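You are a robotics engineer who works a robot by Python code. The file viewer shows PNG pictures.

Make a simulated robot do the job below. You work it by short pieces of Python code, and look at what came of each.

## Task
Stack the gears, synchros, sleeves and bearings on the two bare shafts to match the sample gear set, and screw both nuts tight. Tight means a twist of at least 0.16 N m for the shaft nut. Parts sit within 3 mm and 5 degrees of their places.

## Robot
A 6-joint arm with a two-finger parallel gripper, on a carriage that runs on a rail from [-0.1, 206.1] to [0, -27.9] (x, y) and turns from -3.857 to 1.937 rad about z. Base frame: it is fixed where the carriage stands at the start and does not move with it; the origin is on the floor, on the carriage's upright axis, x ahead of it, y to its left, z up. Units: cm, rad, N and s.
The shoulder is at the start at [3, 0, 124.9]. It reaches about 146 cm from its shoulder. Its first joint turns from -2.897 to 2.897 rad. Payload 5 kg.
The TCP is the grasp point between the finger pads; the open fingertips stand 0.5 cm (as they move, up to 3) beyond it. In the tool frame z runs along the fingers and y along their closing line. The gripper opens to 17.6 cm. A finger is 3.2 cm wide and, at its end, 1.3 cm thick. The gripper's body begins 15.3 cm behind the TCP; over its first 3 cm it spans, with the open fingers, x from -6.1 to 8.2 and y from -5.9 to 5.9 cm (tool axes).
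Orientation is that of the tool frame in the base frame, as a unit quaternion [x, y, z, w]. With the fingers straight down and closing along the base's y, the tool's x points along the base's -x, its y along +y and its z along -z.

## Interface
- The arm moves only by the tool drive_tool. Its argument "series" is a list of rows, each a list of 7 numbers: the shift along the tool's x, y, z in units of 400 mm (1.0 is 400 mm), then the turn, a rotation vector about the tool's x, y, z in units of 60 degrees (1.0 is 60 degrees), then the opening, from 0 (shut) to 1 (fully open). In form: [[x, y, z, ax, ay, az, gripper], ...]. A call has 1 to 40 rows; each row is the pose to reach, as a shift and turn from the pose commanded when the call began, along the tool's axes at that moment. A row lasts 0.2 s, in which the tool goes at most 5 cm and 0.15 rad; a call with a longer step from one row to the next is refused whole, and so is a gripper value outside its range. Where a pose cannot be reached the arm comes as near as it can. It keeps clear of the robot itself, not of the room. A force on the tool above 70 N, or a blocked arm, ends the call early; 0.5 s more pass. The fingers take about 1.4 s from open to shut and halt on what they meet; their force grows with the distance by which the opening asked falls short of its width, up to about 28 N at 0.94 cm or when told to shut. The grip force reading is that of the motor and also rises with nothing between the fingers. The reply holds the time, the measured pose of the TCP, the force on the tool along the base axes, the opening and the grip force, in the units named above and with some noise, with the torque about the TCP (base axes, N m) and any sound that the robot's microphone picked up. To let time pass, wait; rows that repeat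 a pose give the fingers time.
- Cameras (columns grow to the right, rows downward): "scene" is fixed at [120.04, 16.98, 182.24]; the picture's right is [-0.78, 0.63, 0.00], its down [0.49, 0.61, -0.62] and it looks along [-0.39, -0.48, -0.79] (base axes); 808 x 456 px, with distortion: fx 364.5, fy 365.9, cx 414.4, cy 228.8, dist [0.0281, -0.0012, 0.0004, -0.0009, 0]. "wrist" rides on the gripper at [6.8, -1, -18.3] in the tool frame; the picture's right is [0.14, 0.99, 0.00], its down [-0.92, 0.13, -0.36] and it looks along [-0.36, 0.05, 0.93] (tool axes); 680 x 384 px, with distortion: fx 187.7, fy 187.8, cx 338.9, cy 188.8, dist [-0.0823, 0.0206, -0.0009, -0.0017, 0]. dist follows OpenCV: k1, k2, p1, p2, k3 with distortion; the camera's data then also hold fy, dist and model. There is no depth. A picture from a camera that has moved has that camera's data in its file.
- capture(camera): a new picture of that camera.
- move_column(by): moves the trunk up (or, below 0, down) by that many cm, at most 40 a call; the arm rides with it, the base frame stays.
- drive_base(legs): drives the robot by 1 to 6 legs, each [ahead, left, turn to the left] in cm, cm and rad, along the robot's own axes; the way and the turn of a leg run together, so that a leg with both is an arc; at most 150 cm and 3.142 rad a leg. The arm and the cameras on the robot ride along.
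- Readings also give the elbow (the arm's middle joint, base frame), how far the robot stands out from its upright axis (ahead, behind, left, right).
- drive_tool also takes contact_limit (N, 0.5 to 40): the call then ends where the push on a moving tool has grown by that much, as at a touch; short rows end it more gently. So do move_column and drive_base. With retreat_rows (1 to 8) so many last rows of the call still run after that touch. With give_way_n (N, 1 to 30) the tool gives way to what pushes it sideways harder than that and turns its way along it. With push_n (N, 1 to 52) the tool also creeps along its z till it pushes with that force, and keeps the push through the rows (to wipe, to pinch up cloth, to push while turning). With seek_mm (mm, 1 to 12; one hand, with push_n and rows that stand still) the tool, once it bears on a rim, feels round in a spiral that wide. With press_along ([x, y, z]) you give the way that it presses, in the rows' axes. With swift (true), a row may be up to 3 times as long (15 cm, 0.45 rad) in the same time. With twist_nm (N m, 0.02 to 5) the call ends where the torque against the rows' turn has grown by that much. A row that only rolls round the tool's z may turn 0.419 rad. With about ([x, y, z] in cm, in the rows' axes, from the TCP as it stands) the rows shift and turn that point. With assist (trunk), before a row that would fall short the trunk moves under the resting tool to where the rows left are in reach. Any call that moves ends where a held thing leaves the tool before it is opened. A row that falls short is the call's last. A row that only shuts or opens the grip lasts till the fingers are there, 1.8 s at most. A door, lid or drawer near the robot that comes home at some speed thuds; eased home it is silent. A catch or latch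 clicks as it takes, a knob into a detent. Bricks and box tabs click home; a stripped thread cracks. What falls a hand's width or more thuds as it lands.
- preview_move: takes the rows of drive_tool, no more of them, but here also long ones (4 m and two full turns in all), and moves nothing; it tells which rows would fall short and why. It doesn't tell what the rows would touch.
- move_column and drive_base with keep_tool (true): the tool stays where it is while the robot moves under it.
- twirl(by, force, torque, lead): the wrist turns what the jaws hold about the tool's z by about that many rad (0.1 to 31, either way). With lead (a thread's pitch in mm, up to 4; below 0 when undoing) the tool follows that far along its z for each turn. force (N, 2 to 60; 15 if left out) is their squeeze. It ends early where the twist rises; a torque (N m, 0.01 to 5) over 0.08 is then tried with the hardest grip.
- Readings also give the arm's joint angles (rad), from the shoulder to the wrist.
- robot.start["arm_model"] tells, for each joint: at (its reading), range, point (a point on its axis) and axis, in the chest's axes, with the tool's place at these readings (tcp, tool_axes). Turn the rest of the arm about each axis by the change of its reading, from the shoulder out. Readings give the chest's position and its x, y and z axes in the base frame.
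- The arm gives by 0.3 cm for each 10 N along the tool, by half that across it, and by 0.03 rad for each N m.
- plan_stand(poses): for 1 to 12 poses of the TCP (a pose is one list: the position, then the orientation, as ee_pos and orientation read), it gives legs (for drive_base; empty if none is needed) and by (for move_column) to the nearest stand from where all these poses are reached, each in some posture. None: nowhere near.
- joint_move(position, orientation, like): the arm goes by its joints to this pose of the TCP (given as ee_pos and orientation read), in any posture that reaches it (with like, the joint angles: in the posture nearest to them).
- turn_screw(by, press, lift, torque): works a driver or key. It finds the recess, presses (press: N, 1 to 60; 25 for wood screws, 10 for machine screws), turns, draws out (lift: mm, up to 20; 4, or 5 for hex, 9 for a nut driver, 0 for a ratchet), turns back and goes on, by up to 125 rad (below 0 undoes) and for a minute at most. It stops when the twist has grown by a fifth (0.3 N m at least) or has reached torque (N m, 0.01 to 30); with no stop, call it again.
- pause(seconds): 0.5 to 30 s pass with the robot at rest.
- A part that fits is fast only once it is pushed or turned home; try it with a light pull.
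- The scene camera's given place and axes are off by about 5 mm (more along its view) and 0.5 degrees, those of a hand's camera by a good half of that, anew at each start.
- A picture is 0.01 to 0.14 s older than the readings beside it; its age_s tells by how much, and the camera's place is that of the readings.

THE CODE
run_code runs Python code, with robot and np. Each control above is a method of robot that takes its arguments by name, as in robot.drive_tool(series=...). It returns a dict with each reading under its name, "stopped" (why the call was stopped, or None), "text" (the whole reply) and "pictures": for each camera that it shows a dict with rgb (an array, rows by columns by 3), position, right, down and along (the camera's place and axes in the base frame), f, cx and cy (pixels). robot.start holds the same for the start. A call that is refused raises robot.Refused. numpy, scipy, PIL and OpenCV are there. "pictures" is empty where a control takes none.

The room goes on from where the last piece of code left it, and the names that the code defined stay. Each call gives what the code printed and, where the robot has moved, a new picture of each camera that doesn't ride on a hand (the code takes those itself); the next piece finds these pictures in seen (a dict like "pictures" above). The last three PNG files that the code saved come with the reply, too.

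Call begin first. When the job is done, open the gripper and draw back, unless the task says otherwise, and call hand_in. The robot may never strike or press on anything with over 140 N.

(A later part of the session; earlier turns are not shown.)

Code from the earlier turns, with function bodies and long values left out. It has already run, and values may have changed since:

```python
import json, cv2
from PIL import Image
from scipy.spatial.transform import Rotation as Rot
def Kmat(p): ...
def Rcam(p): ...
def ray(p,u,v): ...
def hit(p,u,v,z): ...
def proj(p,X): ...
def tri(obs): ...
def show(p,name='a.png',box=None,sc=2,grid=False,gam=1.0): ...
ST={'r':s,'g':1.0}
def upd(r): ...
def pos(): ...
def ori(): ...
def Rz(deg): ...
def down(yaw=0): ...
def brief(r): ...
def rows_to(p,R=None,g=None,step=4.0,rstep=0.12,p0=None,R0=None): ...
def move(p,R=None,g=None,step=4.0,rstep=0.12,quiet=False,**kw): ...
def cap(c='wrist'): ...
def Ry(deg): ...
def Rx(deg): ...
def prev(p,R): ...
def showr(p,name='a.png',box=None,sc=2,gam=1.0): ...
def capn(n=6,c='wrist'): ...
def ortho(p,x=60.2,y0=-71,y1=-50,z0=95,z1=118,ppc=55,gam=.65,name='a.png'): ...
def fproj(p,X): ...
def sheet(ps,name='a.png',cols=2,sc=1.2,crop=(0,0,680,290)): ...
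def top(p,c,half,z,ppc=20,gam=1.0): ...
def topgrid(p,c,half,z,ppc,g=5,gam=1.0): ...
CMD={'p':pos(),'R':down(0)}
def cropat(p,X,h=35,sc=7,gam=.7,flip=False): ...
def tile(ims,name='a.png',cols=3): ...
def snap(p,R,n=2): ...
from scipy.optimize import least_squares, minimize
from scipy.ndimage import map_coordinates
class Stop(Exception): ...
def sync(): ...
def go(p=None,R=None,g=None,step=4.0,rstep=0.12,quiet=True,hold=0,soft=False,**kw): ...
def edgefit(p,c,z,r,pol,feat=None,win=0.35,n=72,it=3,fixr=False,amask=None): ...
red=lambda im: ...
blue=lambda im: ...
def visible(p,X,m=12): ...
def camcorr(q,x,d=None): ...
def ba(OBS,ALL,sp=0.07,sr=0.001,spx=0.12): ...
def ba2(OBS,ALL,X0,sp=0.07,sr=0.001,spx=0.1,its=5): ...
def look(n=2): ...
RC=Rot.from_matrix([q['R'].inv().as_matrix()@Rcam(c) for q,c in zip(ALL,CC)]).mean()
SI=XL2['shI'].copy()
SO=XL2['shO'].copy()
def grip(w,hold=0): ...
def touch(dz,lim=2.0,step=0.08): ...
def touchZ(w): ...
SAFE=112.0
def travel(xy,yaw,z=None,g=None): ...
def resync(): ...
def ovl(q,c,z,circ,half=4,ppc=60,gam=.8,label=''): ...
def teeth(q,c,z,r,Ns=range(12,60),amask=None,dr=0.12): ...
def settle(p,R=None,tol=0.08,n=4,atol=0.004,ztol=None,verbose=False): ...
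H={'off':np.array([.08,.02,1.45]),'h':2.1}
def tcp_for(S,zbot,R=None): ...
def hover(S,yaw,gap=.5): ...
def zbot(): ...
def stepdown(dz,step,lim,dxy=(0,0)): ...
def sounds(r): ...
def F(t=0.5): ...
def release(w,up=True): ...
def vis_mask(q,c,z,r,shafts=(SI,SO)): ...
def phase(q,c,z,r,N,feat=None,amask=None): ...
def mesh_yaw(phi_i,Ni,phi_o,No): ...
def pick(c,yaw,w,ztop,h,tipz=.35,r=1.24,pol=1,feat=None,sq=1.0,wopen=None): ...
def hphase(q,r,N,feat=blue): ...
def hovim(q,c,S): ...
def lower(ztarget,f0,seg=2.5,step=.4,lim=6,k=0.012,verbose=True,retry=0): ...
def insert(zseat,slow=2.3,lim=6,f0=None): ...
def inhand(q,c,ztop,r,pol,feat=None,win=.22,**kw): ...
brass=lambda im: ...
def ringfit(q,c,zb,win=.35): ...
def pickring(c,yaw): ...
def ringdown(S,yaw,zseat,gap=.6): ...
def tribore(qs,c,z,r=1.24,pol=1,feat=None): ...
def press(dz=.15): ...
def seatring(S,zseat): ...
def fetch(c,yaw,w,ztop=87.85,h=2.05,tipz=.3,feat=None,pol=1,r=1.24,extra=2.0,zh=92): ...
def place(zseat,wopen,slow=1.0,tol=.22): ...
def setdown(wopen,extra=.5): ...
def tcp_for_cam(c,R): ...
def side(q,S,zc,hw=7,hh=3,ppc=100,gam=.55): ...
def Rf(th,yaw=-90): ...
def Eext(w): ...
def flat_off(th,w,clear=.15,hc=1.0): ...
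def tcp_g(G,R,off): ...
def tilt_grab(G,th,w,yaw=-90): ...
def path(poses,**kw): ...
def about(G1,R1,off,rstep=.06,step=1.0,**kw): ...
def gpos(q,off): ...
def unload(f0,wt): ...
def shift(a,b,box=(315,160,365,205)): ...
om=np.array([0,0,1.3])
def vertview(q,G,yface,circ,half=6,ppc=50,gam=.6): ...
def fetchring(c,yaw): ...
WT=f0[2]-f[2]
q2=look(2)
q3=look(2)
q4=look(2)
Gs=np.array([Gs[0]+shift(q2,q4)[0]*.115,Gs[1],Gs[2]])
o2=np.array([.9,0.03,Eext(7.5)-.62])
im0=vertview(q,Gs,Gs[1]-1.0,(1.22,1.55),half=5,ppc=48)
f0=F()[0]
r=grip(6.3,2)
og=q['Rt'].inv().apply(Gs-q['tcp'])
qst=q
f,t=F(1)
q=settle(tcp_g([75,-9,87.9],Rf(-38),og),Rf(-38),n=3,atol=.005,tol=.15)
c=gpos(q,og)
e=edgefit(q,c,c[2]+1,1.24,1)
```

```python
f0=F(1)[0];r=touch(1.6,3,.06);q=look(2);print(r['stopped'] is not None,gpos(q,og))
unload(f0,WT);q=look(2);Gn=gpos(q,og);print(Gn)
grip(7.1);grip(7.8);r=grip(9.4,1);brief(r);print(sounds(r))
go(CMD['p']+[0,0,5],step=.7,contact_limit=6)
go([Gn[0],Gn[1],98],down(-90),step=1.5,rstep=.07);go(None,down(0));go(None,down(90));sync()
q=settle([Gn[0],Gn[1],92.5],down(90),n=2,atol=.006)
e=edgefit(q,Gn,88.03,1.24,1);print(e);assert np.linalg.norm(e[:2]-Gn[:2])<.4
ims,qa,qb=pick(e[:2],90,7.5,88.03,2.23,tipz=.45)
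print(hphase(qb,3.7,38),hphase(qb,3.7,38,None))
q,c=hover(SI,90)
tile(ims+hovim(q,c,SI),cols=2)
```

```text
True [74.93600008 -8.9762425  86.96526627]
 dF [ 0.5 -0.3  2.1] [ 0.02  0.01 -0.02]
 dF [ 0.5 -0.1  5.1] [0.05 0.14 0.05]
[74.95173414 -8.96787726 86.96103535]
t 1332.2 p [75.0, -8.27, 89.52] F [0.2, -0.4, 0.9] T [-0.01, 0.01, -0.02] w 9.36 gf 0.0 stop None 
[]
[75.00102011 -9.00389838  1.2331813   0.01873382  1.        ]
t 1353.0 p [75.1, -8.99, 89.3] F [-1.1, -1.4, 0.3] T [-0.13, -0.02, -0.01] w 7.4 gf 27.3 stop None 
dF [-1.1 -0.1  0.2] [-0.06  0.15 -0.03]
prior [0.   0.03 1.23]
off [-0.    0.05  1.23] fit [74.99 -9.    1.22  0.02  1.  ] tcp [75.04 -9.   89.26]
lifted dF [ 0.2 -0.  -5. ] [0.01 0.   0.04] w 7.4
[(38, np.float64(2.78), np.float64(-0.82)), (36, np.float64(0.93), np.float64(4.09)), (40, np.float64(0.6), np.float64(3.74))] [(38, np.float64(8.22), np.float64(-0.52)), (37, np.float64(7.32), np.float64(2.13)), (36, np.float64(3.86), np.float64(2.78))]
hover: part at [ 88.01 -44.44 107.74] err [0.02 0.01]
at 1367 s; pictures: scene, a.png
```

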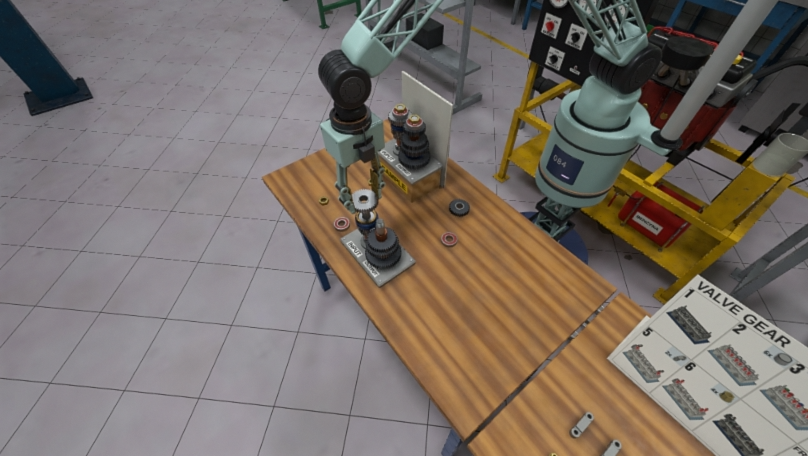

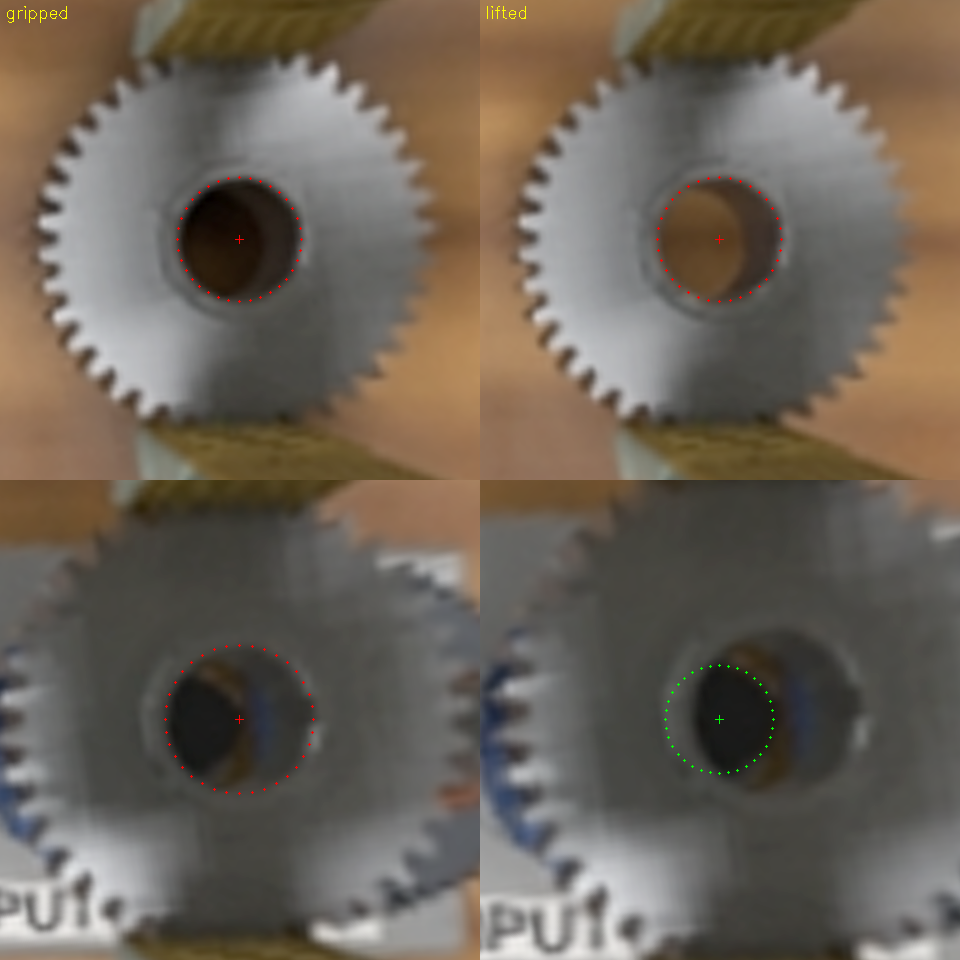

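```python
ph_i4=-.7
qq=place(100.2,9.4,slow=1.2,tol=.2)
go([75,-28,SAFE],down(0),g=8.5/17.6);go([57,-30,105],down(0),step=2)
print(robot.preview_move(series=rows_to([55.47,-37.9,89],down(0),None,2,.07,CMD['p'],CMD['R']))['text'])
q=look(3);show(q,'a.png',sc=2,grid=50);print(edgefit(q,(55.47,-37.9),87.85,1.24,1),ST['r']['joint angles'])
```

```text
f0 [-0.06  0.05 -5.27]
  zbot 104.26 [ 88.23 -44.51] dF [ 0.3 -0.1 -0.1] [ 0.    0.05 -0.01] w 7.4  []
  zbot 102.65 [ 88.1  -44.57] dF [-0.3 -0.3  0. ] [ 0.03 -0.01  0.  ] w 7.4  []
  zbot 101.56 [ 88.12 -44.49] dF [-0.4 -0.2  0.6] [-0.01  0.04 -0.02] w 7.4  []
  zbot 100.22 [ 88.07 -44.46] dF [-0.1 -0.1  0.1] [0.03 0.   0.01] w 7.4 STOP []
stopped True zbot 100.23 expected 100.20
press: zbot 100.18 [ 88.   -44.45] [-1.   0.4  4. ] [-0.01 -0.04  0.02]
released 9.42 []
every row is in reach
[ 55.58286538 -37.96925566   1.20870995   0.02113703   1.        ] [0.044, 0.471, 0.0, 2.311, -0.01, 0.365, -0.037]
at 1394 s; pictures: scene, b.png, a.png
```

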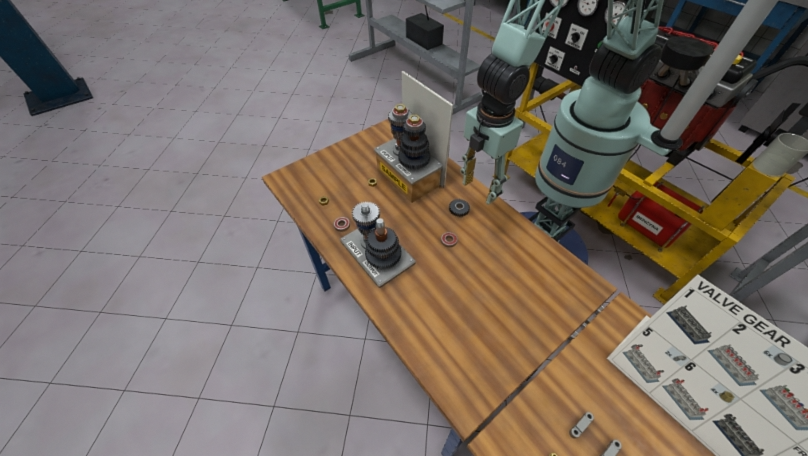

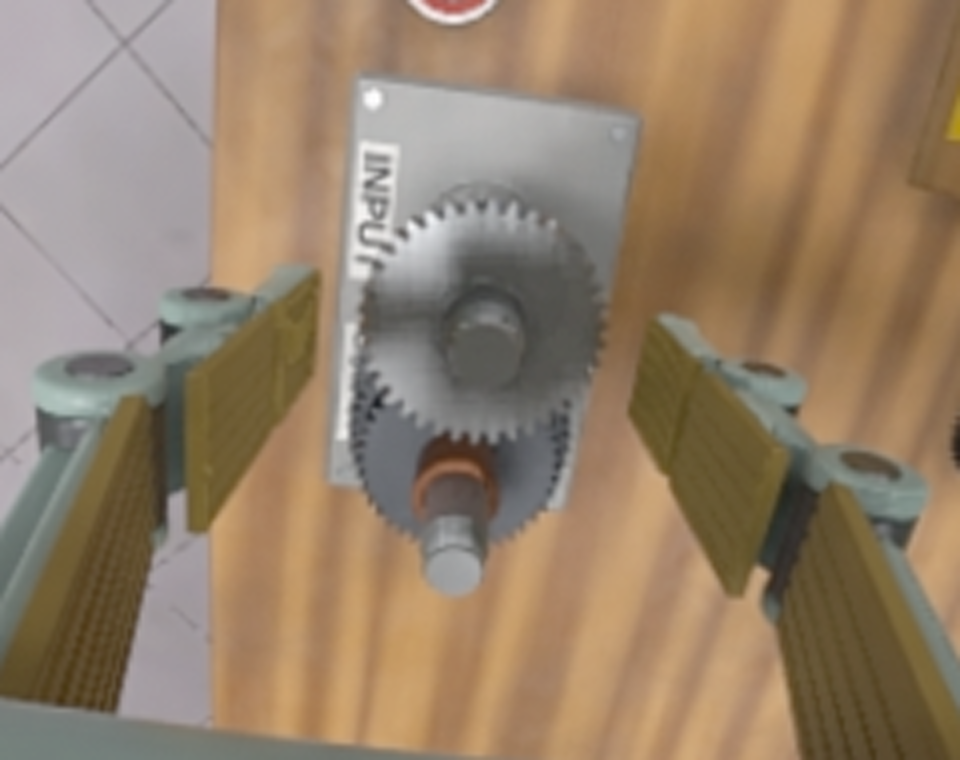

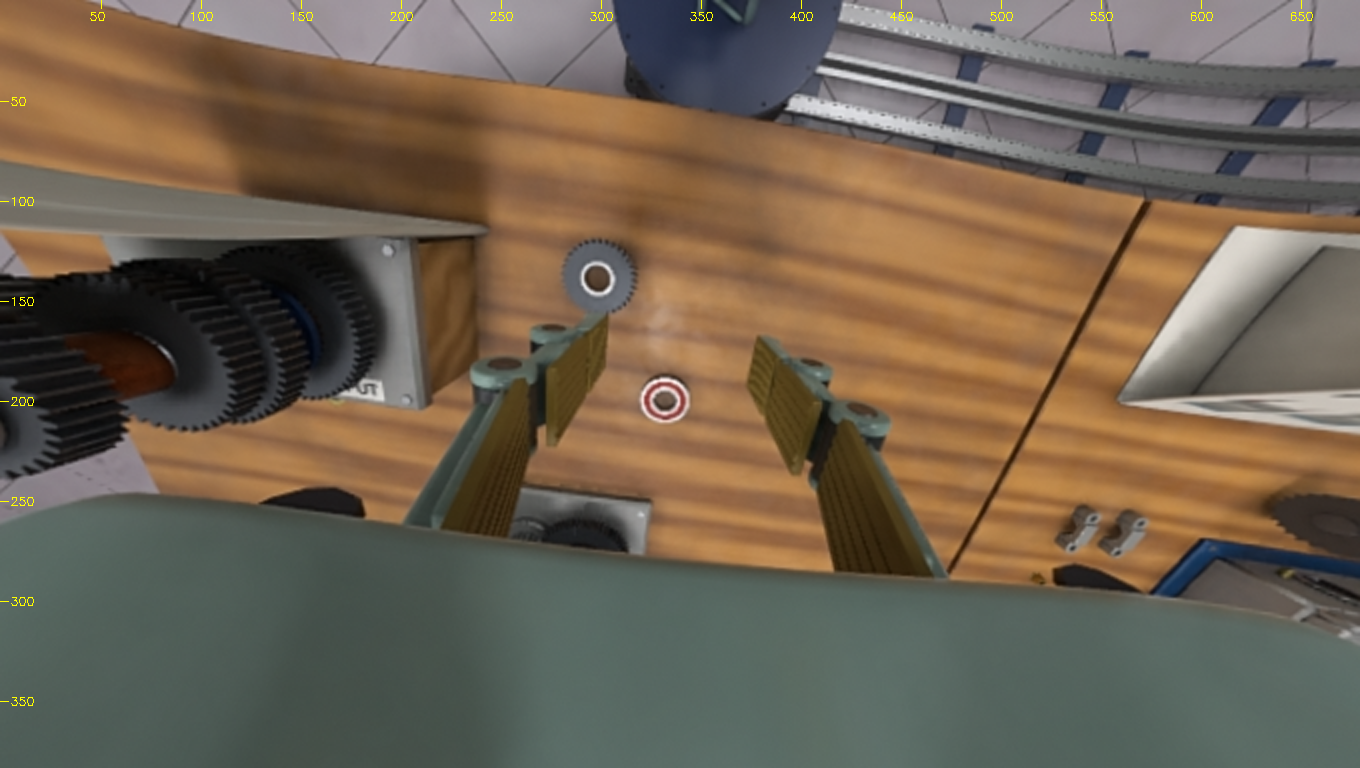

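```python
print(hit(q,242,115,85.8))
go([55.5,-33,96],step=1.5,contact_limit=8);go([55.5,-37.92,92.5],step=.5,contact_limit=6);print(ST['r']['joint angles'])
q=settle([55.5,-37.92,92],down(0),n=1,atol=.008)
e=edgefit(q,(55.5,-37.92),87.85,1.24,1,win=.25);print(e)
ims,qa,qb=pick((55.5,-37.92),0,6.6,87.85,2.05,tipz=.3)
print(hphase(qb,3.3,34),ST['r']['joint angles'])
go([58,-28,98],step=1.5);go([70,-25,SAFE],step=2)
ph_o4=[a for a in hphase(qb,3.3,34) if a[0]==34][0][2]-90
dy=mesh_yaw(ph_i4,38,ph_o4,34);print(dy)
q,c=hover(SO,-90+dy)
tile(ims+hovim(q,c,SO),cols=2)
```

```text
[ 52.72990106 -49.48895371  85.8       ]
[0.194, 0.688, 0.0, 2.358, -0.035, 0.099, -0.161]
[ 55.48512566 -37.92486471   1.24382239   0.01632036   1.        ]
t 1411.3 p [55.55, -37.86, 89.15] F [0.3, 0.2, 0.7] T [-0.03, -0.01, 0.03] w 6.57 gf 27.6 stop None 
dF [0.6 0.1 1. ] [-0.04 -0.02  0.04]
prior [0.03 0.03 1.3 ]
off [0.09 0.03 1.3 ] fit [ 55.45 -37.8    1.25   0.01   0.96] tcp [ 55.53 -37.83  89.15]
lifted dF [-0.  -0.1 -3.6] [-0.02 -0.02  0.  ] w 6.57
[(34, np.float64(2.57), np.float64(-5.1)), (33, np.float64(0.87), np.float64(-5.27)), (36, np.float64(0.55), np.float64(-4.37))] [0.197, 0.674, 0.0, 2.361, 0.03, 0.105, -0.229]
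-4.7058823529411695
hover: part at [ 88.15 -37.26 107.62] err [0.16 0.02]
at 1430 s; pictures: scene, a.png
```

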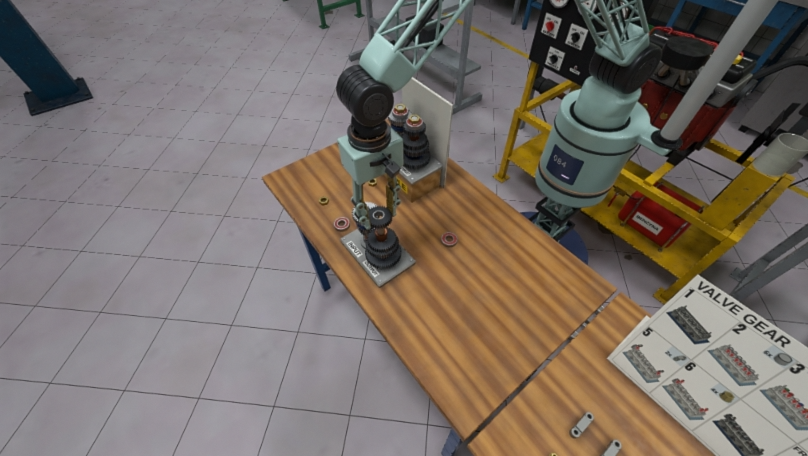

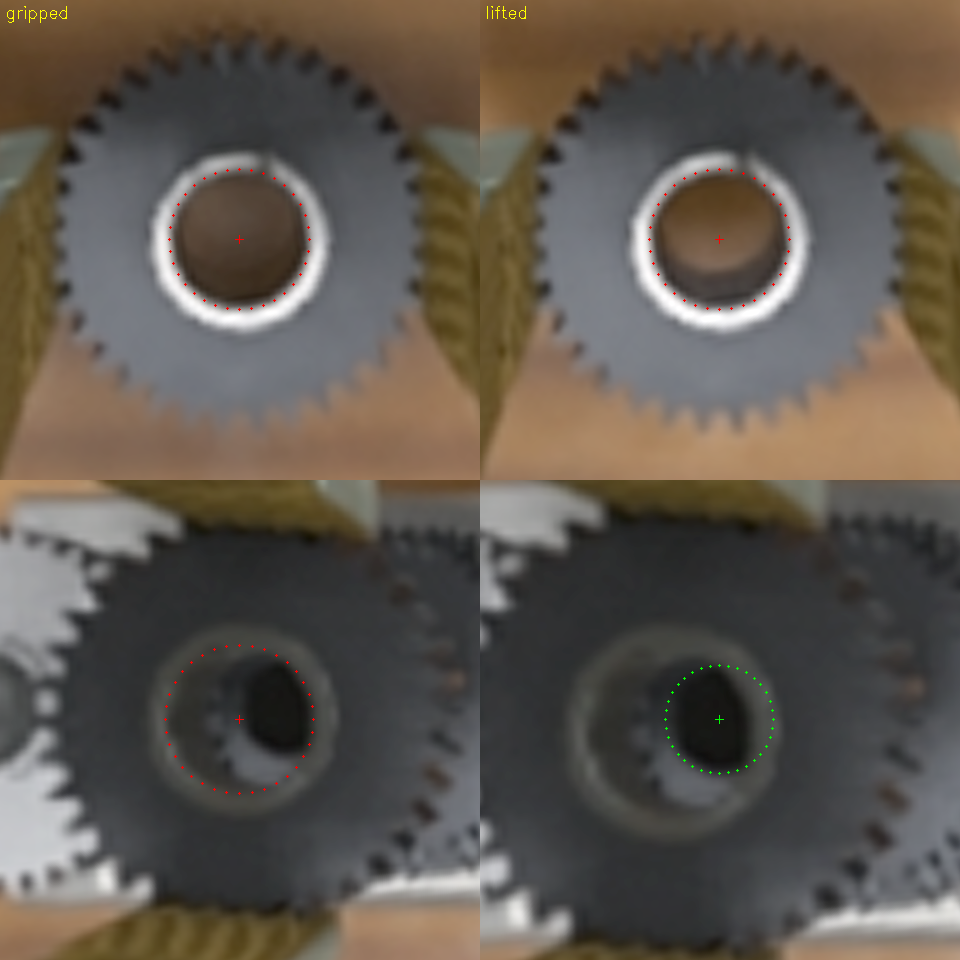

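```python
go(CMD['p']+[-.13,.04,0])
qq=place(100.38,8.5,slow=2.1,tol=.2)
go([90,-50,SAFE],down(0))
travel((90.82,-56.98),90,100,g=7.1/17.6);go([90.82,-56.98,92],step=.5,contact_limit=6)
q=settle([90.82,-56.98,92],down(90),n=1,atol=.006)
e=edgefit(q,(90.82,-56.98),87.22,2.17,-1,red,win=.25);print(e)
ims,qa,qb=pick((np.array([90.82,-56.98])+e[:2])/2,90,5.2,87.25,1.45,tipz=.25,r=2.17,pol=-1,feat=red);H['r']=1.22
q,c=hover(SI,90)
tile(ims+hovim(q,c,SI),cols=2)
```

```text
f0 [-0.11 -0.11 -4.09]
  zbot 104.14 [ 88.05 -37.35] dF [ 0.4 -0.   0.3] [ 0.02 -0.02  0.02] w 6.57  []
  zbot 102.65 [ 87.95 -37.35] dF [0.  0.3 0.3] [ 0.04 -0.01  0.01] w 6.57  []
  zbot 102.62 [ 87.91 -37.28] dF [ 0.1 -0.  -0.2] [ 0.04  0.01 -0.02] w 6.57  []
  zbot 100.61 [ 87.95 -37.34] dF [0.5 0.4 1.4] [ 0.01 -0.01  0.  ] w 6.57 STOP []
stopped True zbot 100.60 expected 100.38
press: zbot 100.61 [ 87.94 -37.25] [1.5 2.5 6.1] [ 0.04 -0.06  0.  ]
Traceback (most recent call last):
  File "code86", line 2, in <module>
    qq=place(100.38,8.5,slow=2.1,tol=.2)
  File "code49", line 7, in place
    assert st and abs(zb-zseat)<tol and f[2]>1.5,'not seated'
           ^^^^^^^^^^^^^^^^^^^^^^^^^^^^^^^^^^^^^
AssertionError: not seated
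at 1448 s; pictures: scene
```

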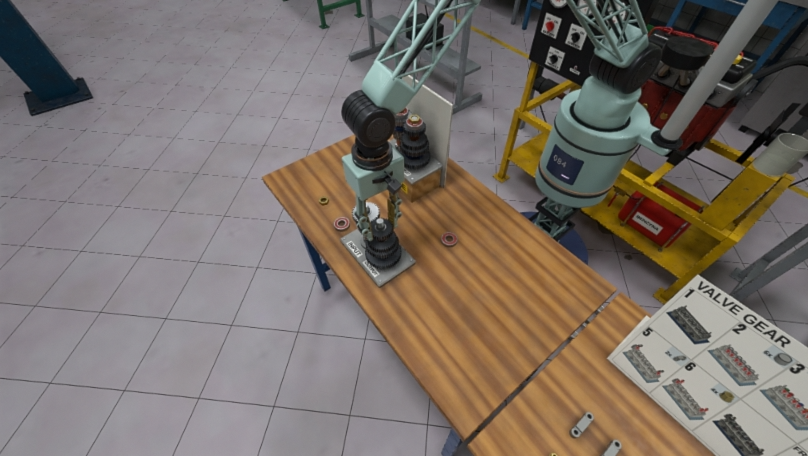

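```python
go(CMD['p']+[0,0,.12]);qq=release(8.5)
# side view from the robot's side: hand tilted outward, camera under the hand
Rs=Ry(-62)*down(0)
print(Rs.apply([0,0,1]),(Rs*RC).apply([0,0,1]))
for cam in ([66,-30,101],[70,-27,101]):
    p=tcp_for_cam(cam,Rs);print(p)
Rs2=Rz(-35)*Ry(-60)*down(0);print(tcp_for_cam([68,-22,101],Rs2))
Rs3=Rx(60)*down(90);print(Rs3.apply([0,0,1]),(Rs3*RC).apply([0,0,1]),tcp_for_cam([78,-60,101],Rs3))
Rs4=Rx(-58)*down(-90);p4=tcp_for_cam([74,-24,102],Rs4);print(Rs4.apply([0,0,1]),(Rs4*RC).apply([0,0,1]),p4)
go([77,-30,SAFE+2],down(-90),g=.02)
print(robot.preview_move(series=rows_to(p4,Rs4,None,2,.07,CMD['p'],CMD['R']))['text'])
```

```text
released 8.48 []
[ 0.88294759  0.         -0.46947156] [ 0.99177665  0.05118434 -0.11729976]
[ 85.30975859 -29.03384224  98.18160913]
[ 89.30975859 -26.03384224  98.18160913]
[ 84.28158573 -32.22102822  97.50942516]
[ 0.         0.8660254 -0.5      ] [-0.05118434  0.98707879 -0.15184081] [ 77.03384224 -40.80036482  97.50942516]
[ 0.         -0.8480481  -0.52991926] [ 0.05118434 -0.98117832 -0.18619687] [ 74.96615776 -43.06611998  97.84149392]
every row is in reach
at 1453 s; pictures: scene
```

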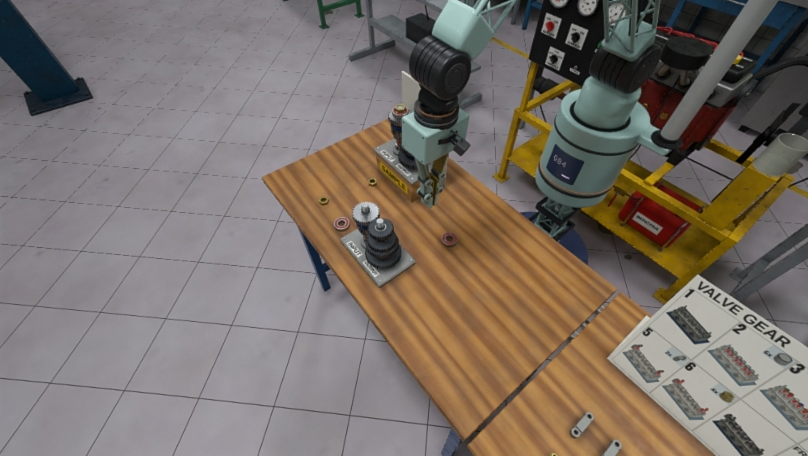

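```python
Rs5=Rz(25)*Rx(-58)*down(-90)
p5=tcp_for_cam([68,-28,102.2],Rs5);print(p5)
print(robot.preview_move(series=rows_to(p5+[0,0,10],Rs5,None,2,.07,CMD['p'],CMD['R']))['text'])
go(p5+[0,0,12],Rs5,step=2,rstep=.07);go(p5,step=.5,contact_limit=6);V1=look(6)
go(p5-[0,0,6.7],step=.5,contact_limit=6);V2=look(6)
print(V1['position'],V2['position'])
M=(SI+SO)/2
tile([side(V1,M,101,hw=8,hh=4.5,ppc=85),side(V2,M,93.5,hw=8,hh=5.5,ppc=85)],cols=1)
```

```text
[ 76.93332678 -44.87145709  98.04149392]
every row is in reach
t 1464.1 p [77.28, -44.7, 97.04] F [0.2, -0.2, -0.1] T [0.04, 0.0, 0.02] w 0.35 gf 0.1 stop None 
!! stop/short None err [0.35 0.17 5.7 ] 0.017
clock: 1464.1
ee_pos: [77.28, -44.7, 97.04]
orientation: [0.471, 0.74, -0.263, 0.401]
wrist_force: [0.2, -0.2, -0.1]
torque: [0.04, 0.0, 0.02]
gripper_width: 0.35
grip_force: 0.1
joint angles: [-0.131, 0.909, 0.0, 2.131, -1.798, 0.976, 3.009]
elbow: [56.45, -20.44, 161.15]
out of reach, approached as far as the arm can: row 3 (row 3: joint 6 at its end (1 is at the shoulder); short by 0.6 cm and 0.017 rad)
joints allow a turn about the tool's z of: [0.0, -5.934]
trunk travel left (down, up): [-21.6, 13.4]
robot x, y, heading: [-0.03, -27.68, 0.003]
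stands out: [80.0, 24.7, 256.6, 24.7]
chest position: [-0.06, -27.54, 124.97]
chest axes: [[1.0, 0.0, 0.0002], [0.0, 1.0, 0.0001], [-0.0002, -0.0001, 1.0]]
Traceback (most recent call last):
  File "code88", line 5, in <module>
    go(p5-[0,0,6.7],step=.5,contact_limit=6);V2=look(6)
    ~~^^^^^^^^^^^^^^^^^^^^^^^^^^^^^^^^^^^^^^
  File "code17", line 23, in go
    if not soft: raise Stop()
                 ^^^^^^^^^^^^
Stop
at 1464 s; pictures: scene
```

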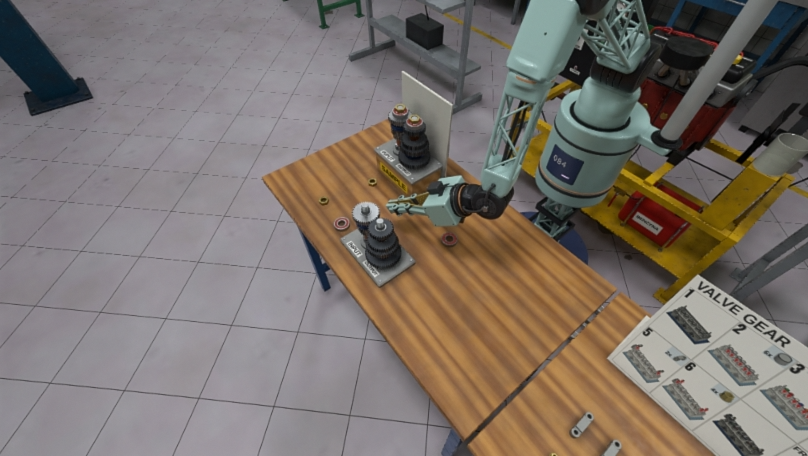

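```python
Rs6=Rs5*Rot.from_rotvec([0,0,-.25])
p6=tcp_for_cam([68,-28,95.5],Rs6);print(p6)
go(tcp_for_cam([68,-28,102],Rs6),Rs6,step=1,rstep=.07)
go(p6,step=.5,contact_limit=6);V2=look(6)
print(V1['position'],V2['position'])
M=(SI+SO)/2
tile([side(V1,M,101,hw=8,hh=4.5,ppc=85),side(V2,M,93.5,hw=8,hh=5.5,ppc=85)],cols=1)
```

```text
[ 78.28148173 -43.98349246  90.96539233]
[ 68.3522202  -27.98046462 102.22717805] [ 68.01370259 -28.03435755  95.39266321]
at 1469 s; pictures: scene, a.png
```

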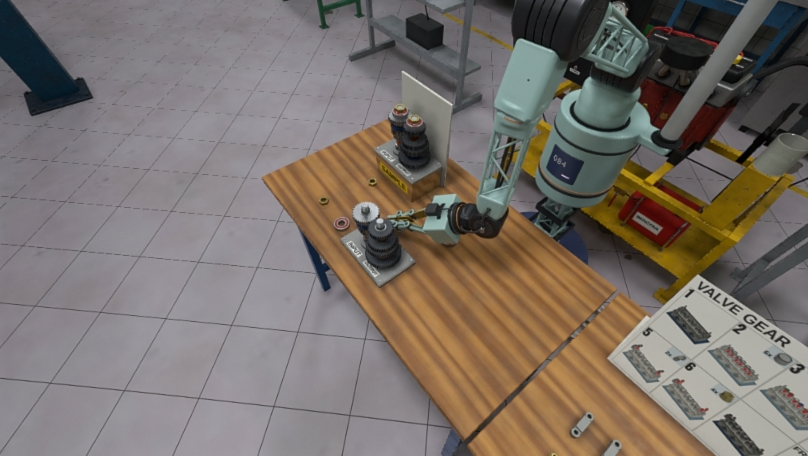

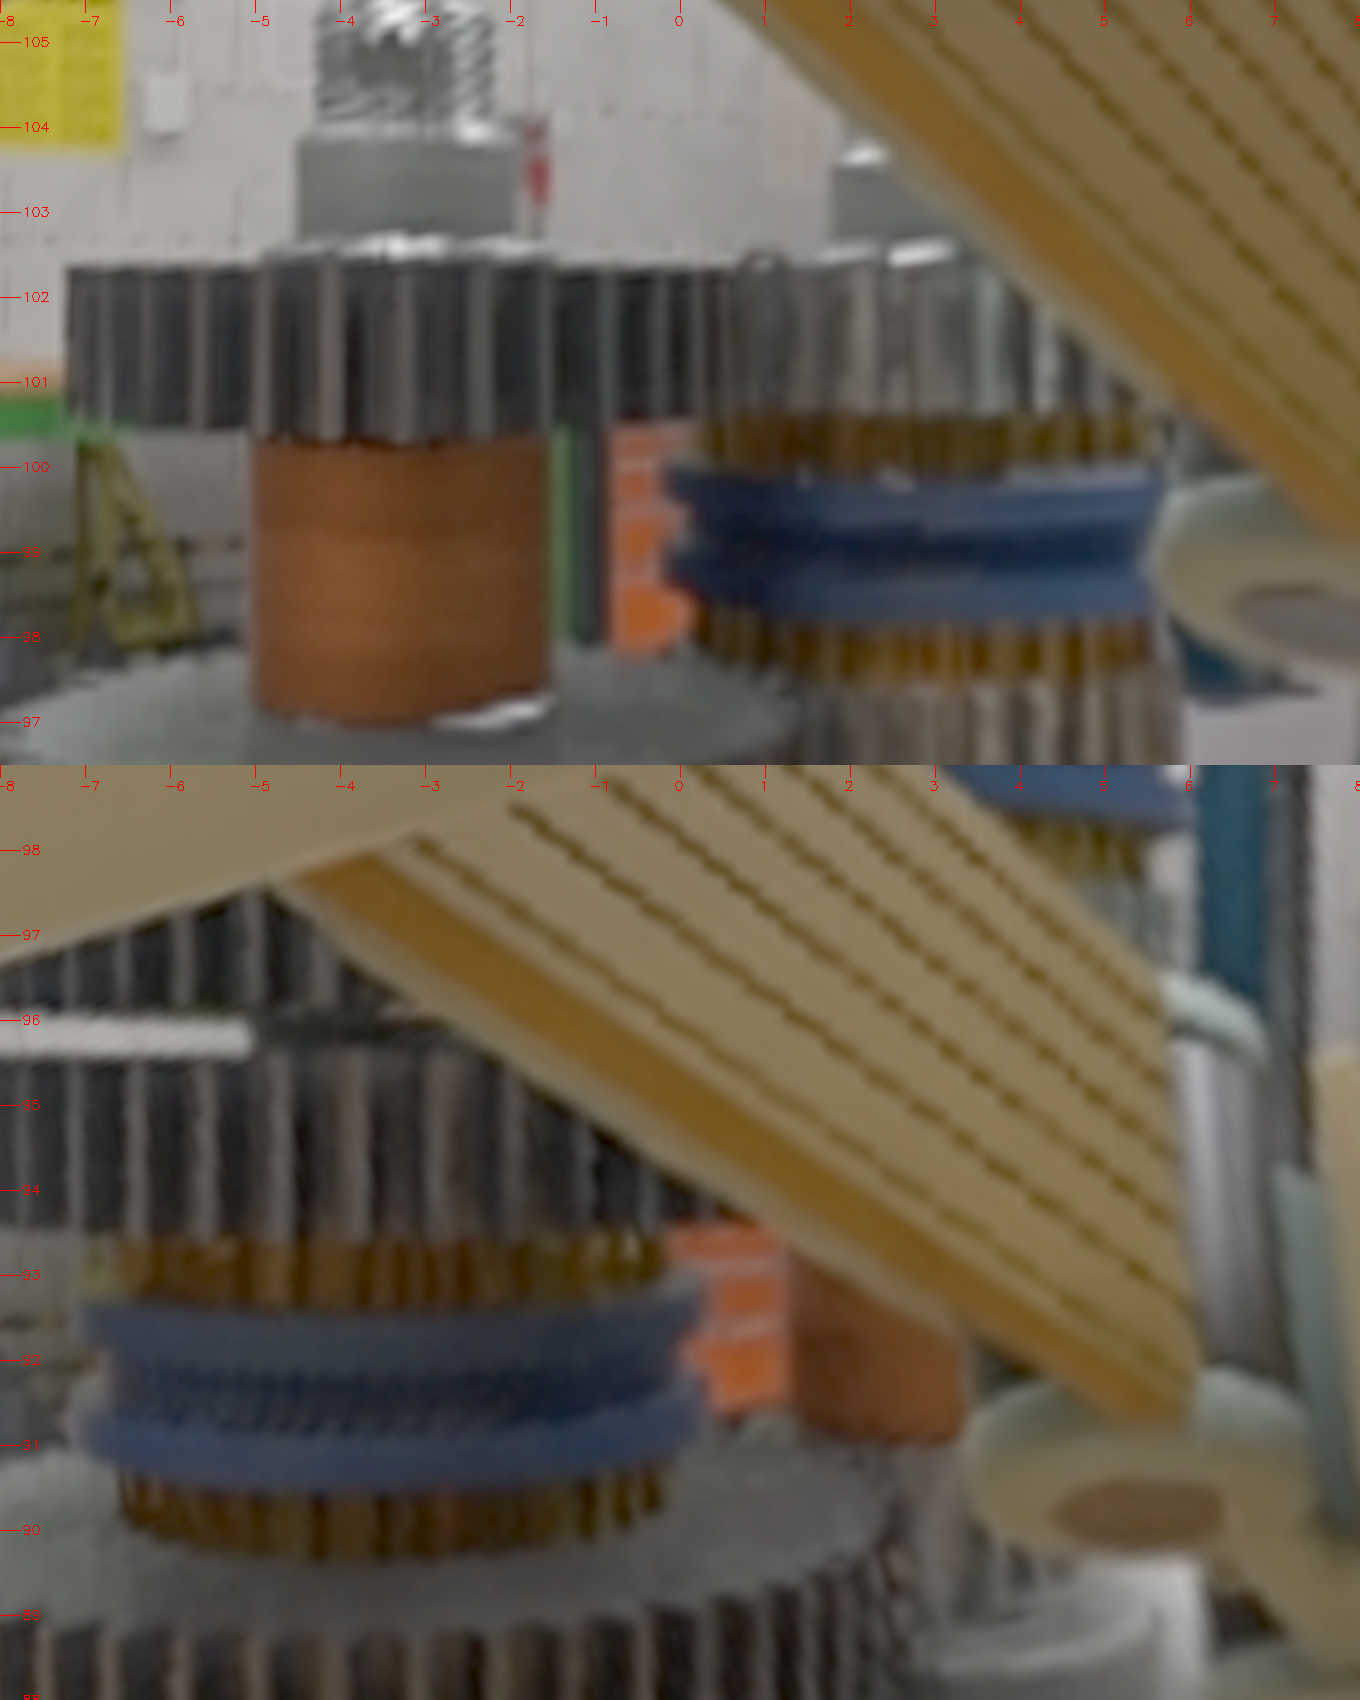

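```python
go(tcp_for_cam([68,-28,116],Rs6),Rs6,step=2)
go([78,-42,114],down(-70),step=2,rstep=.07);go([88,-52,SAFE],down(0),g=7.1/17.6);sync()
travel((90.82,-56.98),90,100,g=7.1/17.6);go([90.82,-56.98,92],step=.5,contact_limit=6)
q=settle([90.82,-56.98,92],down(90),n=2,atol=.006)
e=edgefit(q,(90.82,-56.98),87.22,2.17,-1,red,win=.25);print(e)
ims,qa,qb=pick((np.array([90.82,-56.98])+e[:2])/2,90,5.2,87.25,1.45,tipz=.25,r=2.17,pol=-1,feat=red);H['r']=1.22
q,c=hover(SI,90)
tile(ims+hovim(q,c,SI),cols=2)
```

```text
[ 90.8971892  -57.04212616   2.17765378   0.00783856   1.        ]
t 1495.6 p [90.72, -57.15, 89.19] F [-0.8, 0.5, 0.2] T [-0.01, -0.03, -0.02] w 5.21 gf 28.3 stop None 
dF [-0.5  0.  -0.2] [-0.01 -0.03  0.01]
prior [-0.05  0.03  1.98]
off [-0.02  0.03  1.98] fit [ 90.85 -57.05   2.19   0.01   1.  ] tcp [ 90.88 -57.06  89.23]
lifted dF [-0.8 -0.2 -1.9] [ 0.02 -0.04  0.03] w 5.21
hover: part at [ 87.97 -44.57 107.02] err [-0.02 -0.12]
at 1509 s; pictures: scene, a.png
```

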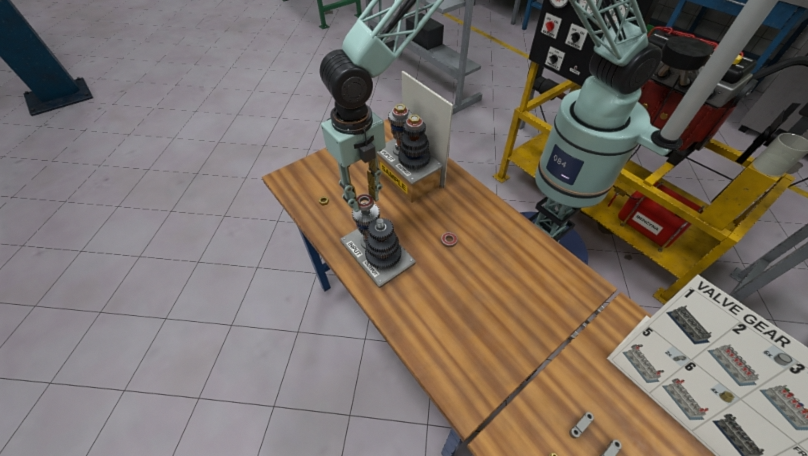

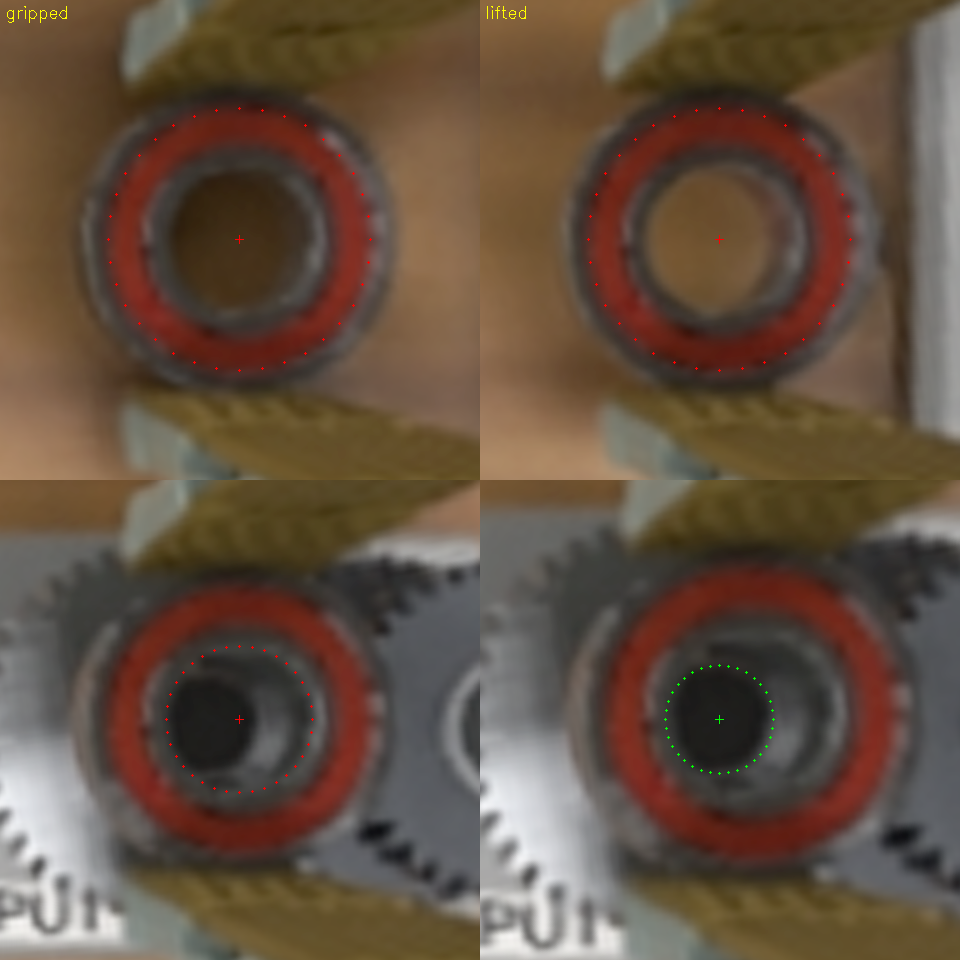

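```python
go(CMD['p']+[0,.06,0])
qq=place(102.43,7.0,slow=.6,tol=.22)
im0=cv2.resize(qq['rgb'][110:230,280:400],(480,480),interpolation=cv2.INTER_CUBIC)
go([78,-35,SAFE],down(0))
ims,qa,qb=fetch((67.23,-30.06),-90,5.2,ztop=87.25,h=1.45,tipz=.25,r=2.17,pol=-1,feat=red);H['r']=1.22
q,c=hover(SO,-90)
tile([im0,ims[1]]+hovim(q,c,SO),cols=2)
qq=place(102.43,7.0,slow=.6,tol=.22)
```

```text
f0 [-0.22 -0.14 -1.44]
  zbot 103.85 [ 87.9  -44.47] dF [ 0.2  0.  -0.6] [ 0.    0.01 -0.04] w 5.21  []
  zbot 103.04 [ 87.94 -44.45] dF [ 0.  -0.2 -0.1] [0.   0.04 0.03] w 5.21  []
  zbot 102.36 [ 87.92 -44.58] dF [-0.   0.   1.4] [ 0.04  0.   -0.02] w 5.21 STOP []
stopped True zbot 102.32 expected 102.43
press: zbot 102.32 [ 87.89 -44.44] [0.1 0.4 4.1] [0.03 0.05 0.02]
released 7.07 []
located [ 67.26 -29.96   2.18   0.01   1.  ]
t 1544.2 p [67.34, -29.99, 89.47] F [0.1, -0.4, 0.5] T [-0.02, -0.03, 0.02] w 5.13 gf 27.4 stop None 
dF [ 0.4 -0.2 -0.2] [-0.01  0.   -0.01]
prior [0.03 0.03 2.06]
off [-0.04  0.02  2.06] fit [ 67.32 -30.08   2.18   0.01   1.  ] tcp [ 67.3  -30.04  89.31]
lifted dF [ 0.3 -0.2 -1.9] [ 0.01 -0.01  0.  ] w 5.13
hover: part at [ 88.04 -37.32 106.99] err [ 0.05 -0.04]
f0 [-0.1   0.12 -1.53]
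  zbot 104.16 [ 88.02 -37.23] dF [ 0.1  0.1 -0.1] [ 0.    0.01 -0.02] w 5.13  []
  zbot 103.37 [ 87.9 -37.2] dF [0.4 1.3 0.7] [ 0.1  -0.07 -0.05] w 5.13 STOP []
  zbot 103.14 [ 88.08 -37.27] dF [-0.1  0.2  0.1] [ 0.02 -0.01  0.02] w 5.13  []
  zbot 102.30 [ 87.99 -37.19] dF [2.3 2.9 1.1] [ 0.07 -0.02  0.02] w 5.13 STOP []
stopped True zbot 102.42 expected 102.43
press: zbot 102.41 [ 87.92 -37.25] [1.5 2.9 3.1] [ 0.07 -0.02  0.  ]
released 6.97 []
at 1577 s; pictures: scene, a.png, b.png
```

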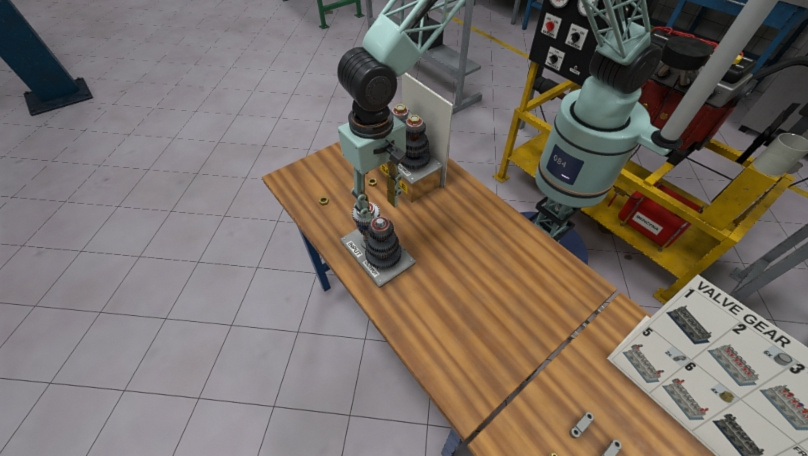

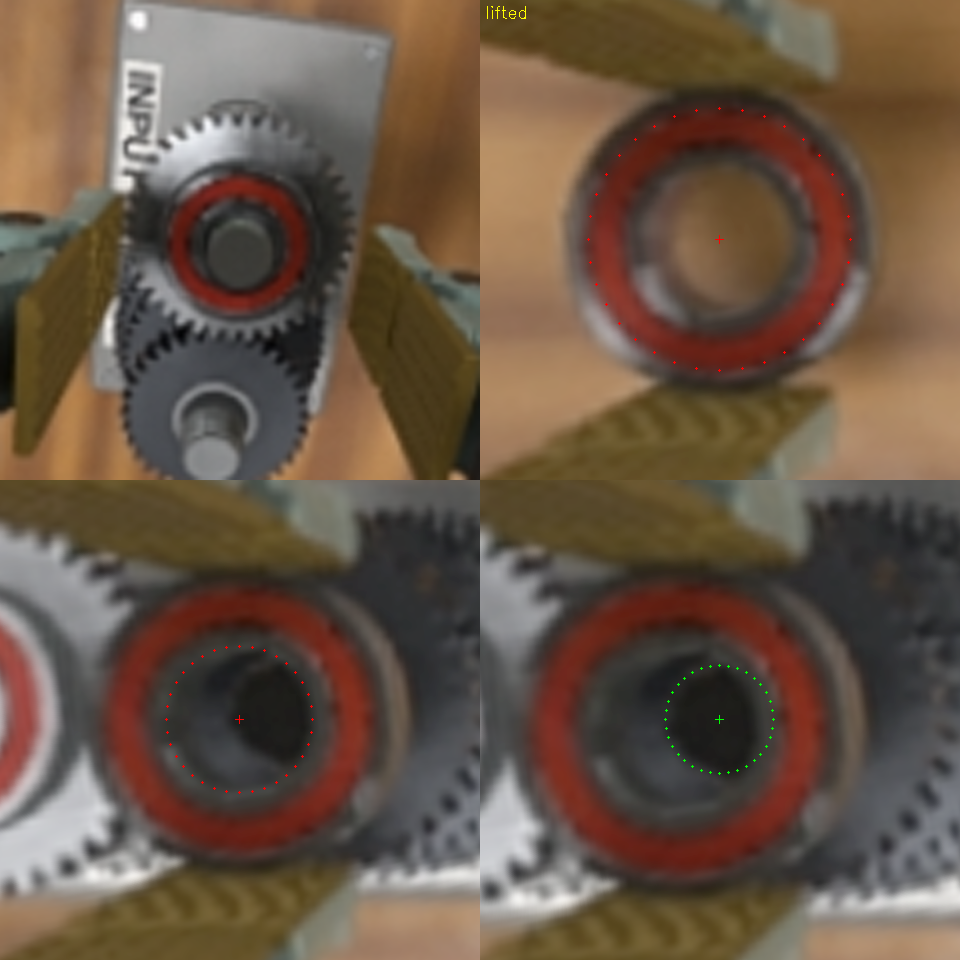

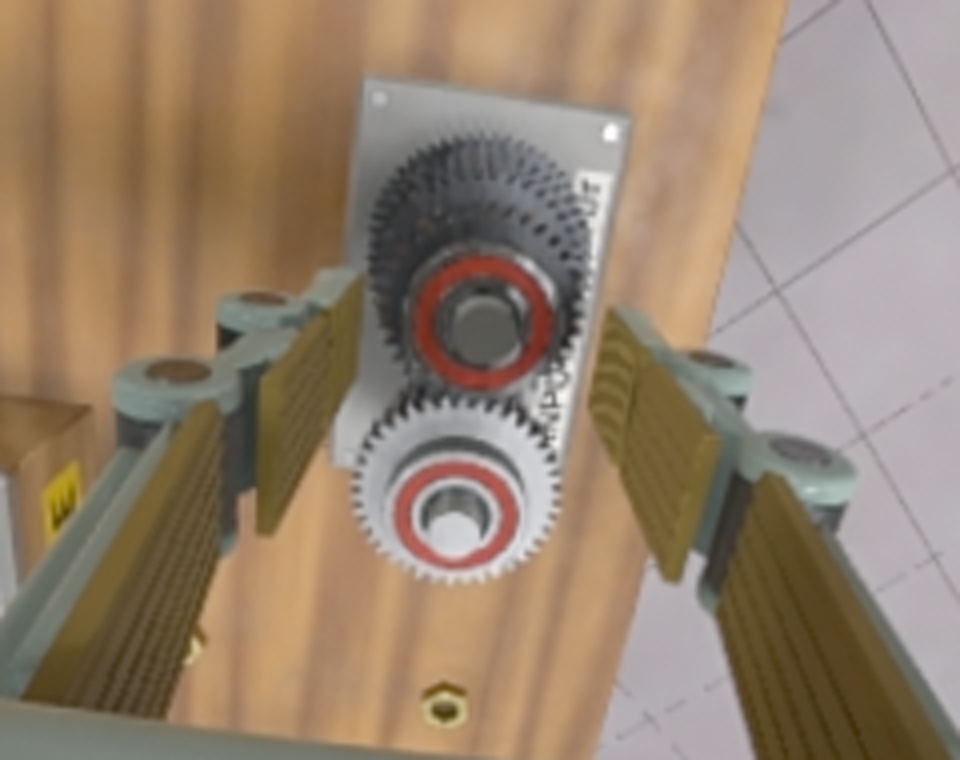

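```python
go([88,-60,SAFE],down(0),g=6/17.6)
go([96.6,-69,96],down(0),step=2);qn1=look(4)
go([80,-66,98],down(0),step=2,contact_limit=8);qn2=look(4)
def hexfit(q,c,z,feat=None,af=3.0):
    e=edgefit(q,c,z,1.0,1,feat,win=.35)
    im=q['rgb'].astype(float);Fi=feat(im) if feat else im.mean(2)
    def score(x):
        s=0
        for k in range(6):
            a=x[2]+k*np.pi/3;n=np.array([np.cos(a),np.sin(a)]);t=np.array([-n[1],n[0]])
            Pp=x[:2]+n*x[3]/2+np.linspace(-.6,.6,9)[:,None]*t
            for sg in (1,-1):
                uv=fproj(q,np.c_[Pp-sg*.08*n,np.full(9,z)]);s+=sg*map_coordinates(Fi,[uv[:,1],uv[:,0]],order=1).mean()
        return -s
    b=min((minimize(score,[*e[:2],a,af],method='Nelder-Mead',options=dict(initial_simplex=np.array([*e[:2],a,af])+np.r_[np.zeros((1,4)),np.eye(4)*.08])) for a in np.radians([0,20,40])),key=lambda s:s.fun)
    return e,b.x,b.fun
def hexim(q,x,z):
    im=ovl(q,x,z,[(*x[:2],1.0,(255,0,0))],half=3,ppc=100)
    for k in range(6):
        a=x[2]+np.pi/6+k*np.pi/3;r=x[3]/2/np.cos(np.pi/6);cv2.circle(im,(int(300+100*r*np.sin(a)),int(300+100*r*np.cos(a))),3,(0,255,0),-1)
    return im
eB,xB,s_=hexfit(qn1,(90.1,-69.8),87.0);print(eB,xB,np.degrees(xB[2])%60,s_)
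eA,xA,s_=hexfit(qn2,(71.7,-66.8),87.0,brass);print(eA,xA,np.degrees(xA[2])%60,s_)
print(hexfit(qn2,(90.1,-69.8),87.0),hexfit(qn1,(71.7,-66.8),87.0))
tile([hexim(qn1,xB,87),hexim(qn2,xA,87)],cols=2)
```

```text
[ 90.27084094 -69.97886974   1.04601631   0.01694068   0.98611111] [ 90.2971204  -69.95024696   1.2422545    2.83035958] 11.175939662494088 -104.1195734571769
[ 71.58641798 -66.93267522   0.75021205   0.03160677   0.97222222] [ 71.60757049 -66.8590876    0.49522333   3.33881326] 28.374206578157388 -22.052281556484864
Traceback (most recent call last):
  File "code92", line 24, in <module>
    print(hexfit(qn2,(90.1,-69.8),87.0),hexfit(qn1,(71.7,-66.8),87.0))
                                        ~~~~~~^^^^^^^^^^^^^^^^^^^^^^^
  File "code92", line 15, in hexfit
    b=min((minimize(score,[*e[:2],a,af],method='Nelder-Mead',options=dict(initial_simplex=np.array([*e[:2],a,af])+np.r_[np.zeros((1,4)),np.eye(4)*.08])) for a in np.radians([0,20,40])),key=lambda s:s.fun)
  File "code92", line 15, in <genexpr>
    b=min((minimize(score,[*e[:2],a,af],method='Nelder-Mead',options=dict(initial_simplex=np.array([*e[:2],a,af])+np.r_[np.zeros((1,4)),np.eye(4)*.08])) for a in np.radians([0,20,40])),key=lambda s:s.fun)
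                            ~^^^^
TypeError: 'NoneType' object is not subscriptable
at 1592 s; pictures: scene
```

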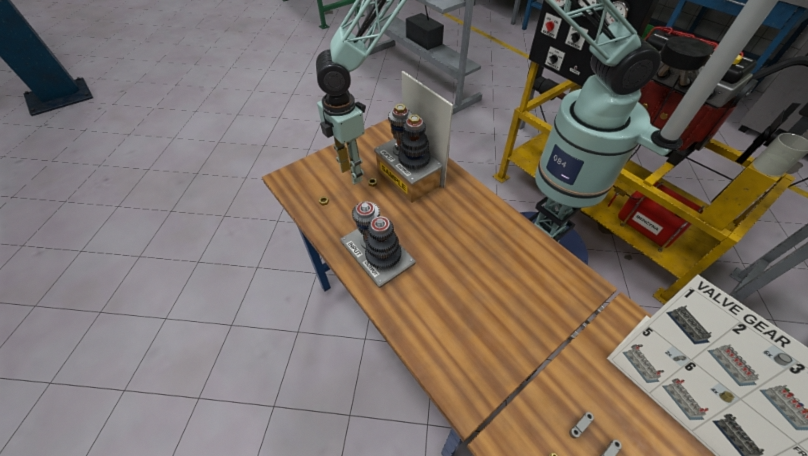

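```python
eA,xA,s_=hexfit(qn2,(71.7,-66.8),87.0);print(eA,xA,np.degrees(xA[2])%60,s_)
print(hexfit(qn2,(90.1,-69.8),87.0))
tile([hexim(qn1,xB,87),hexim(qn2,xA,87)],cols=2)
```

```text
[ 71.60851359 -66.91455344   1.02677745   0.01383019   1.        ] [ 71.58884615 -66.90716388   0.50237328   2.90047378] 28.78386864930939 -38.55227384892536
(array([ 90.14063343, -69.98703671,   1.03228776,   0.01470418,   1.        ]), array([ 90.12739655, -69.98046854,   1.24435889,   2.91607294]), np.float64(-275.21933823942936))
at 1592 s; pictures: a.png
```

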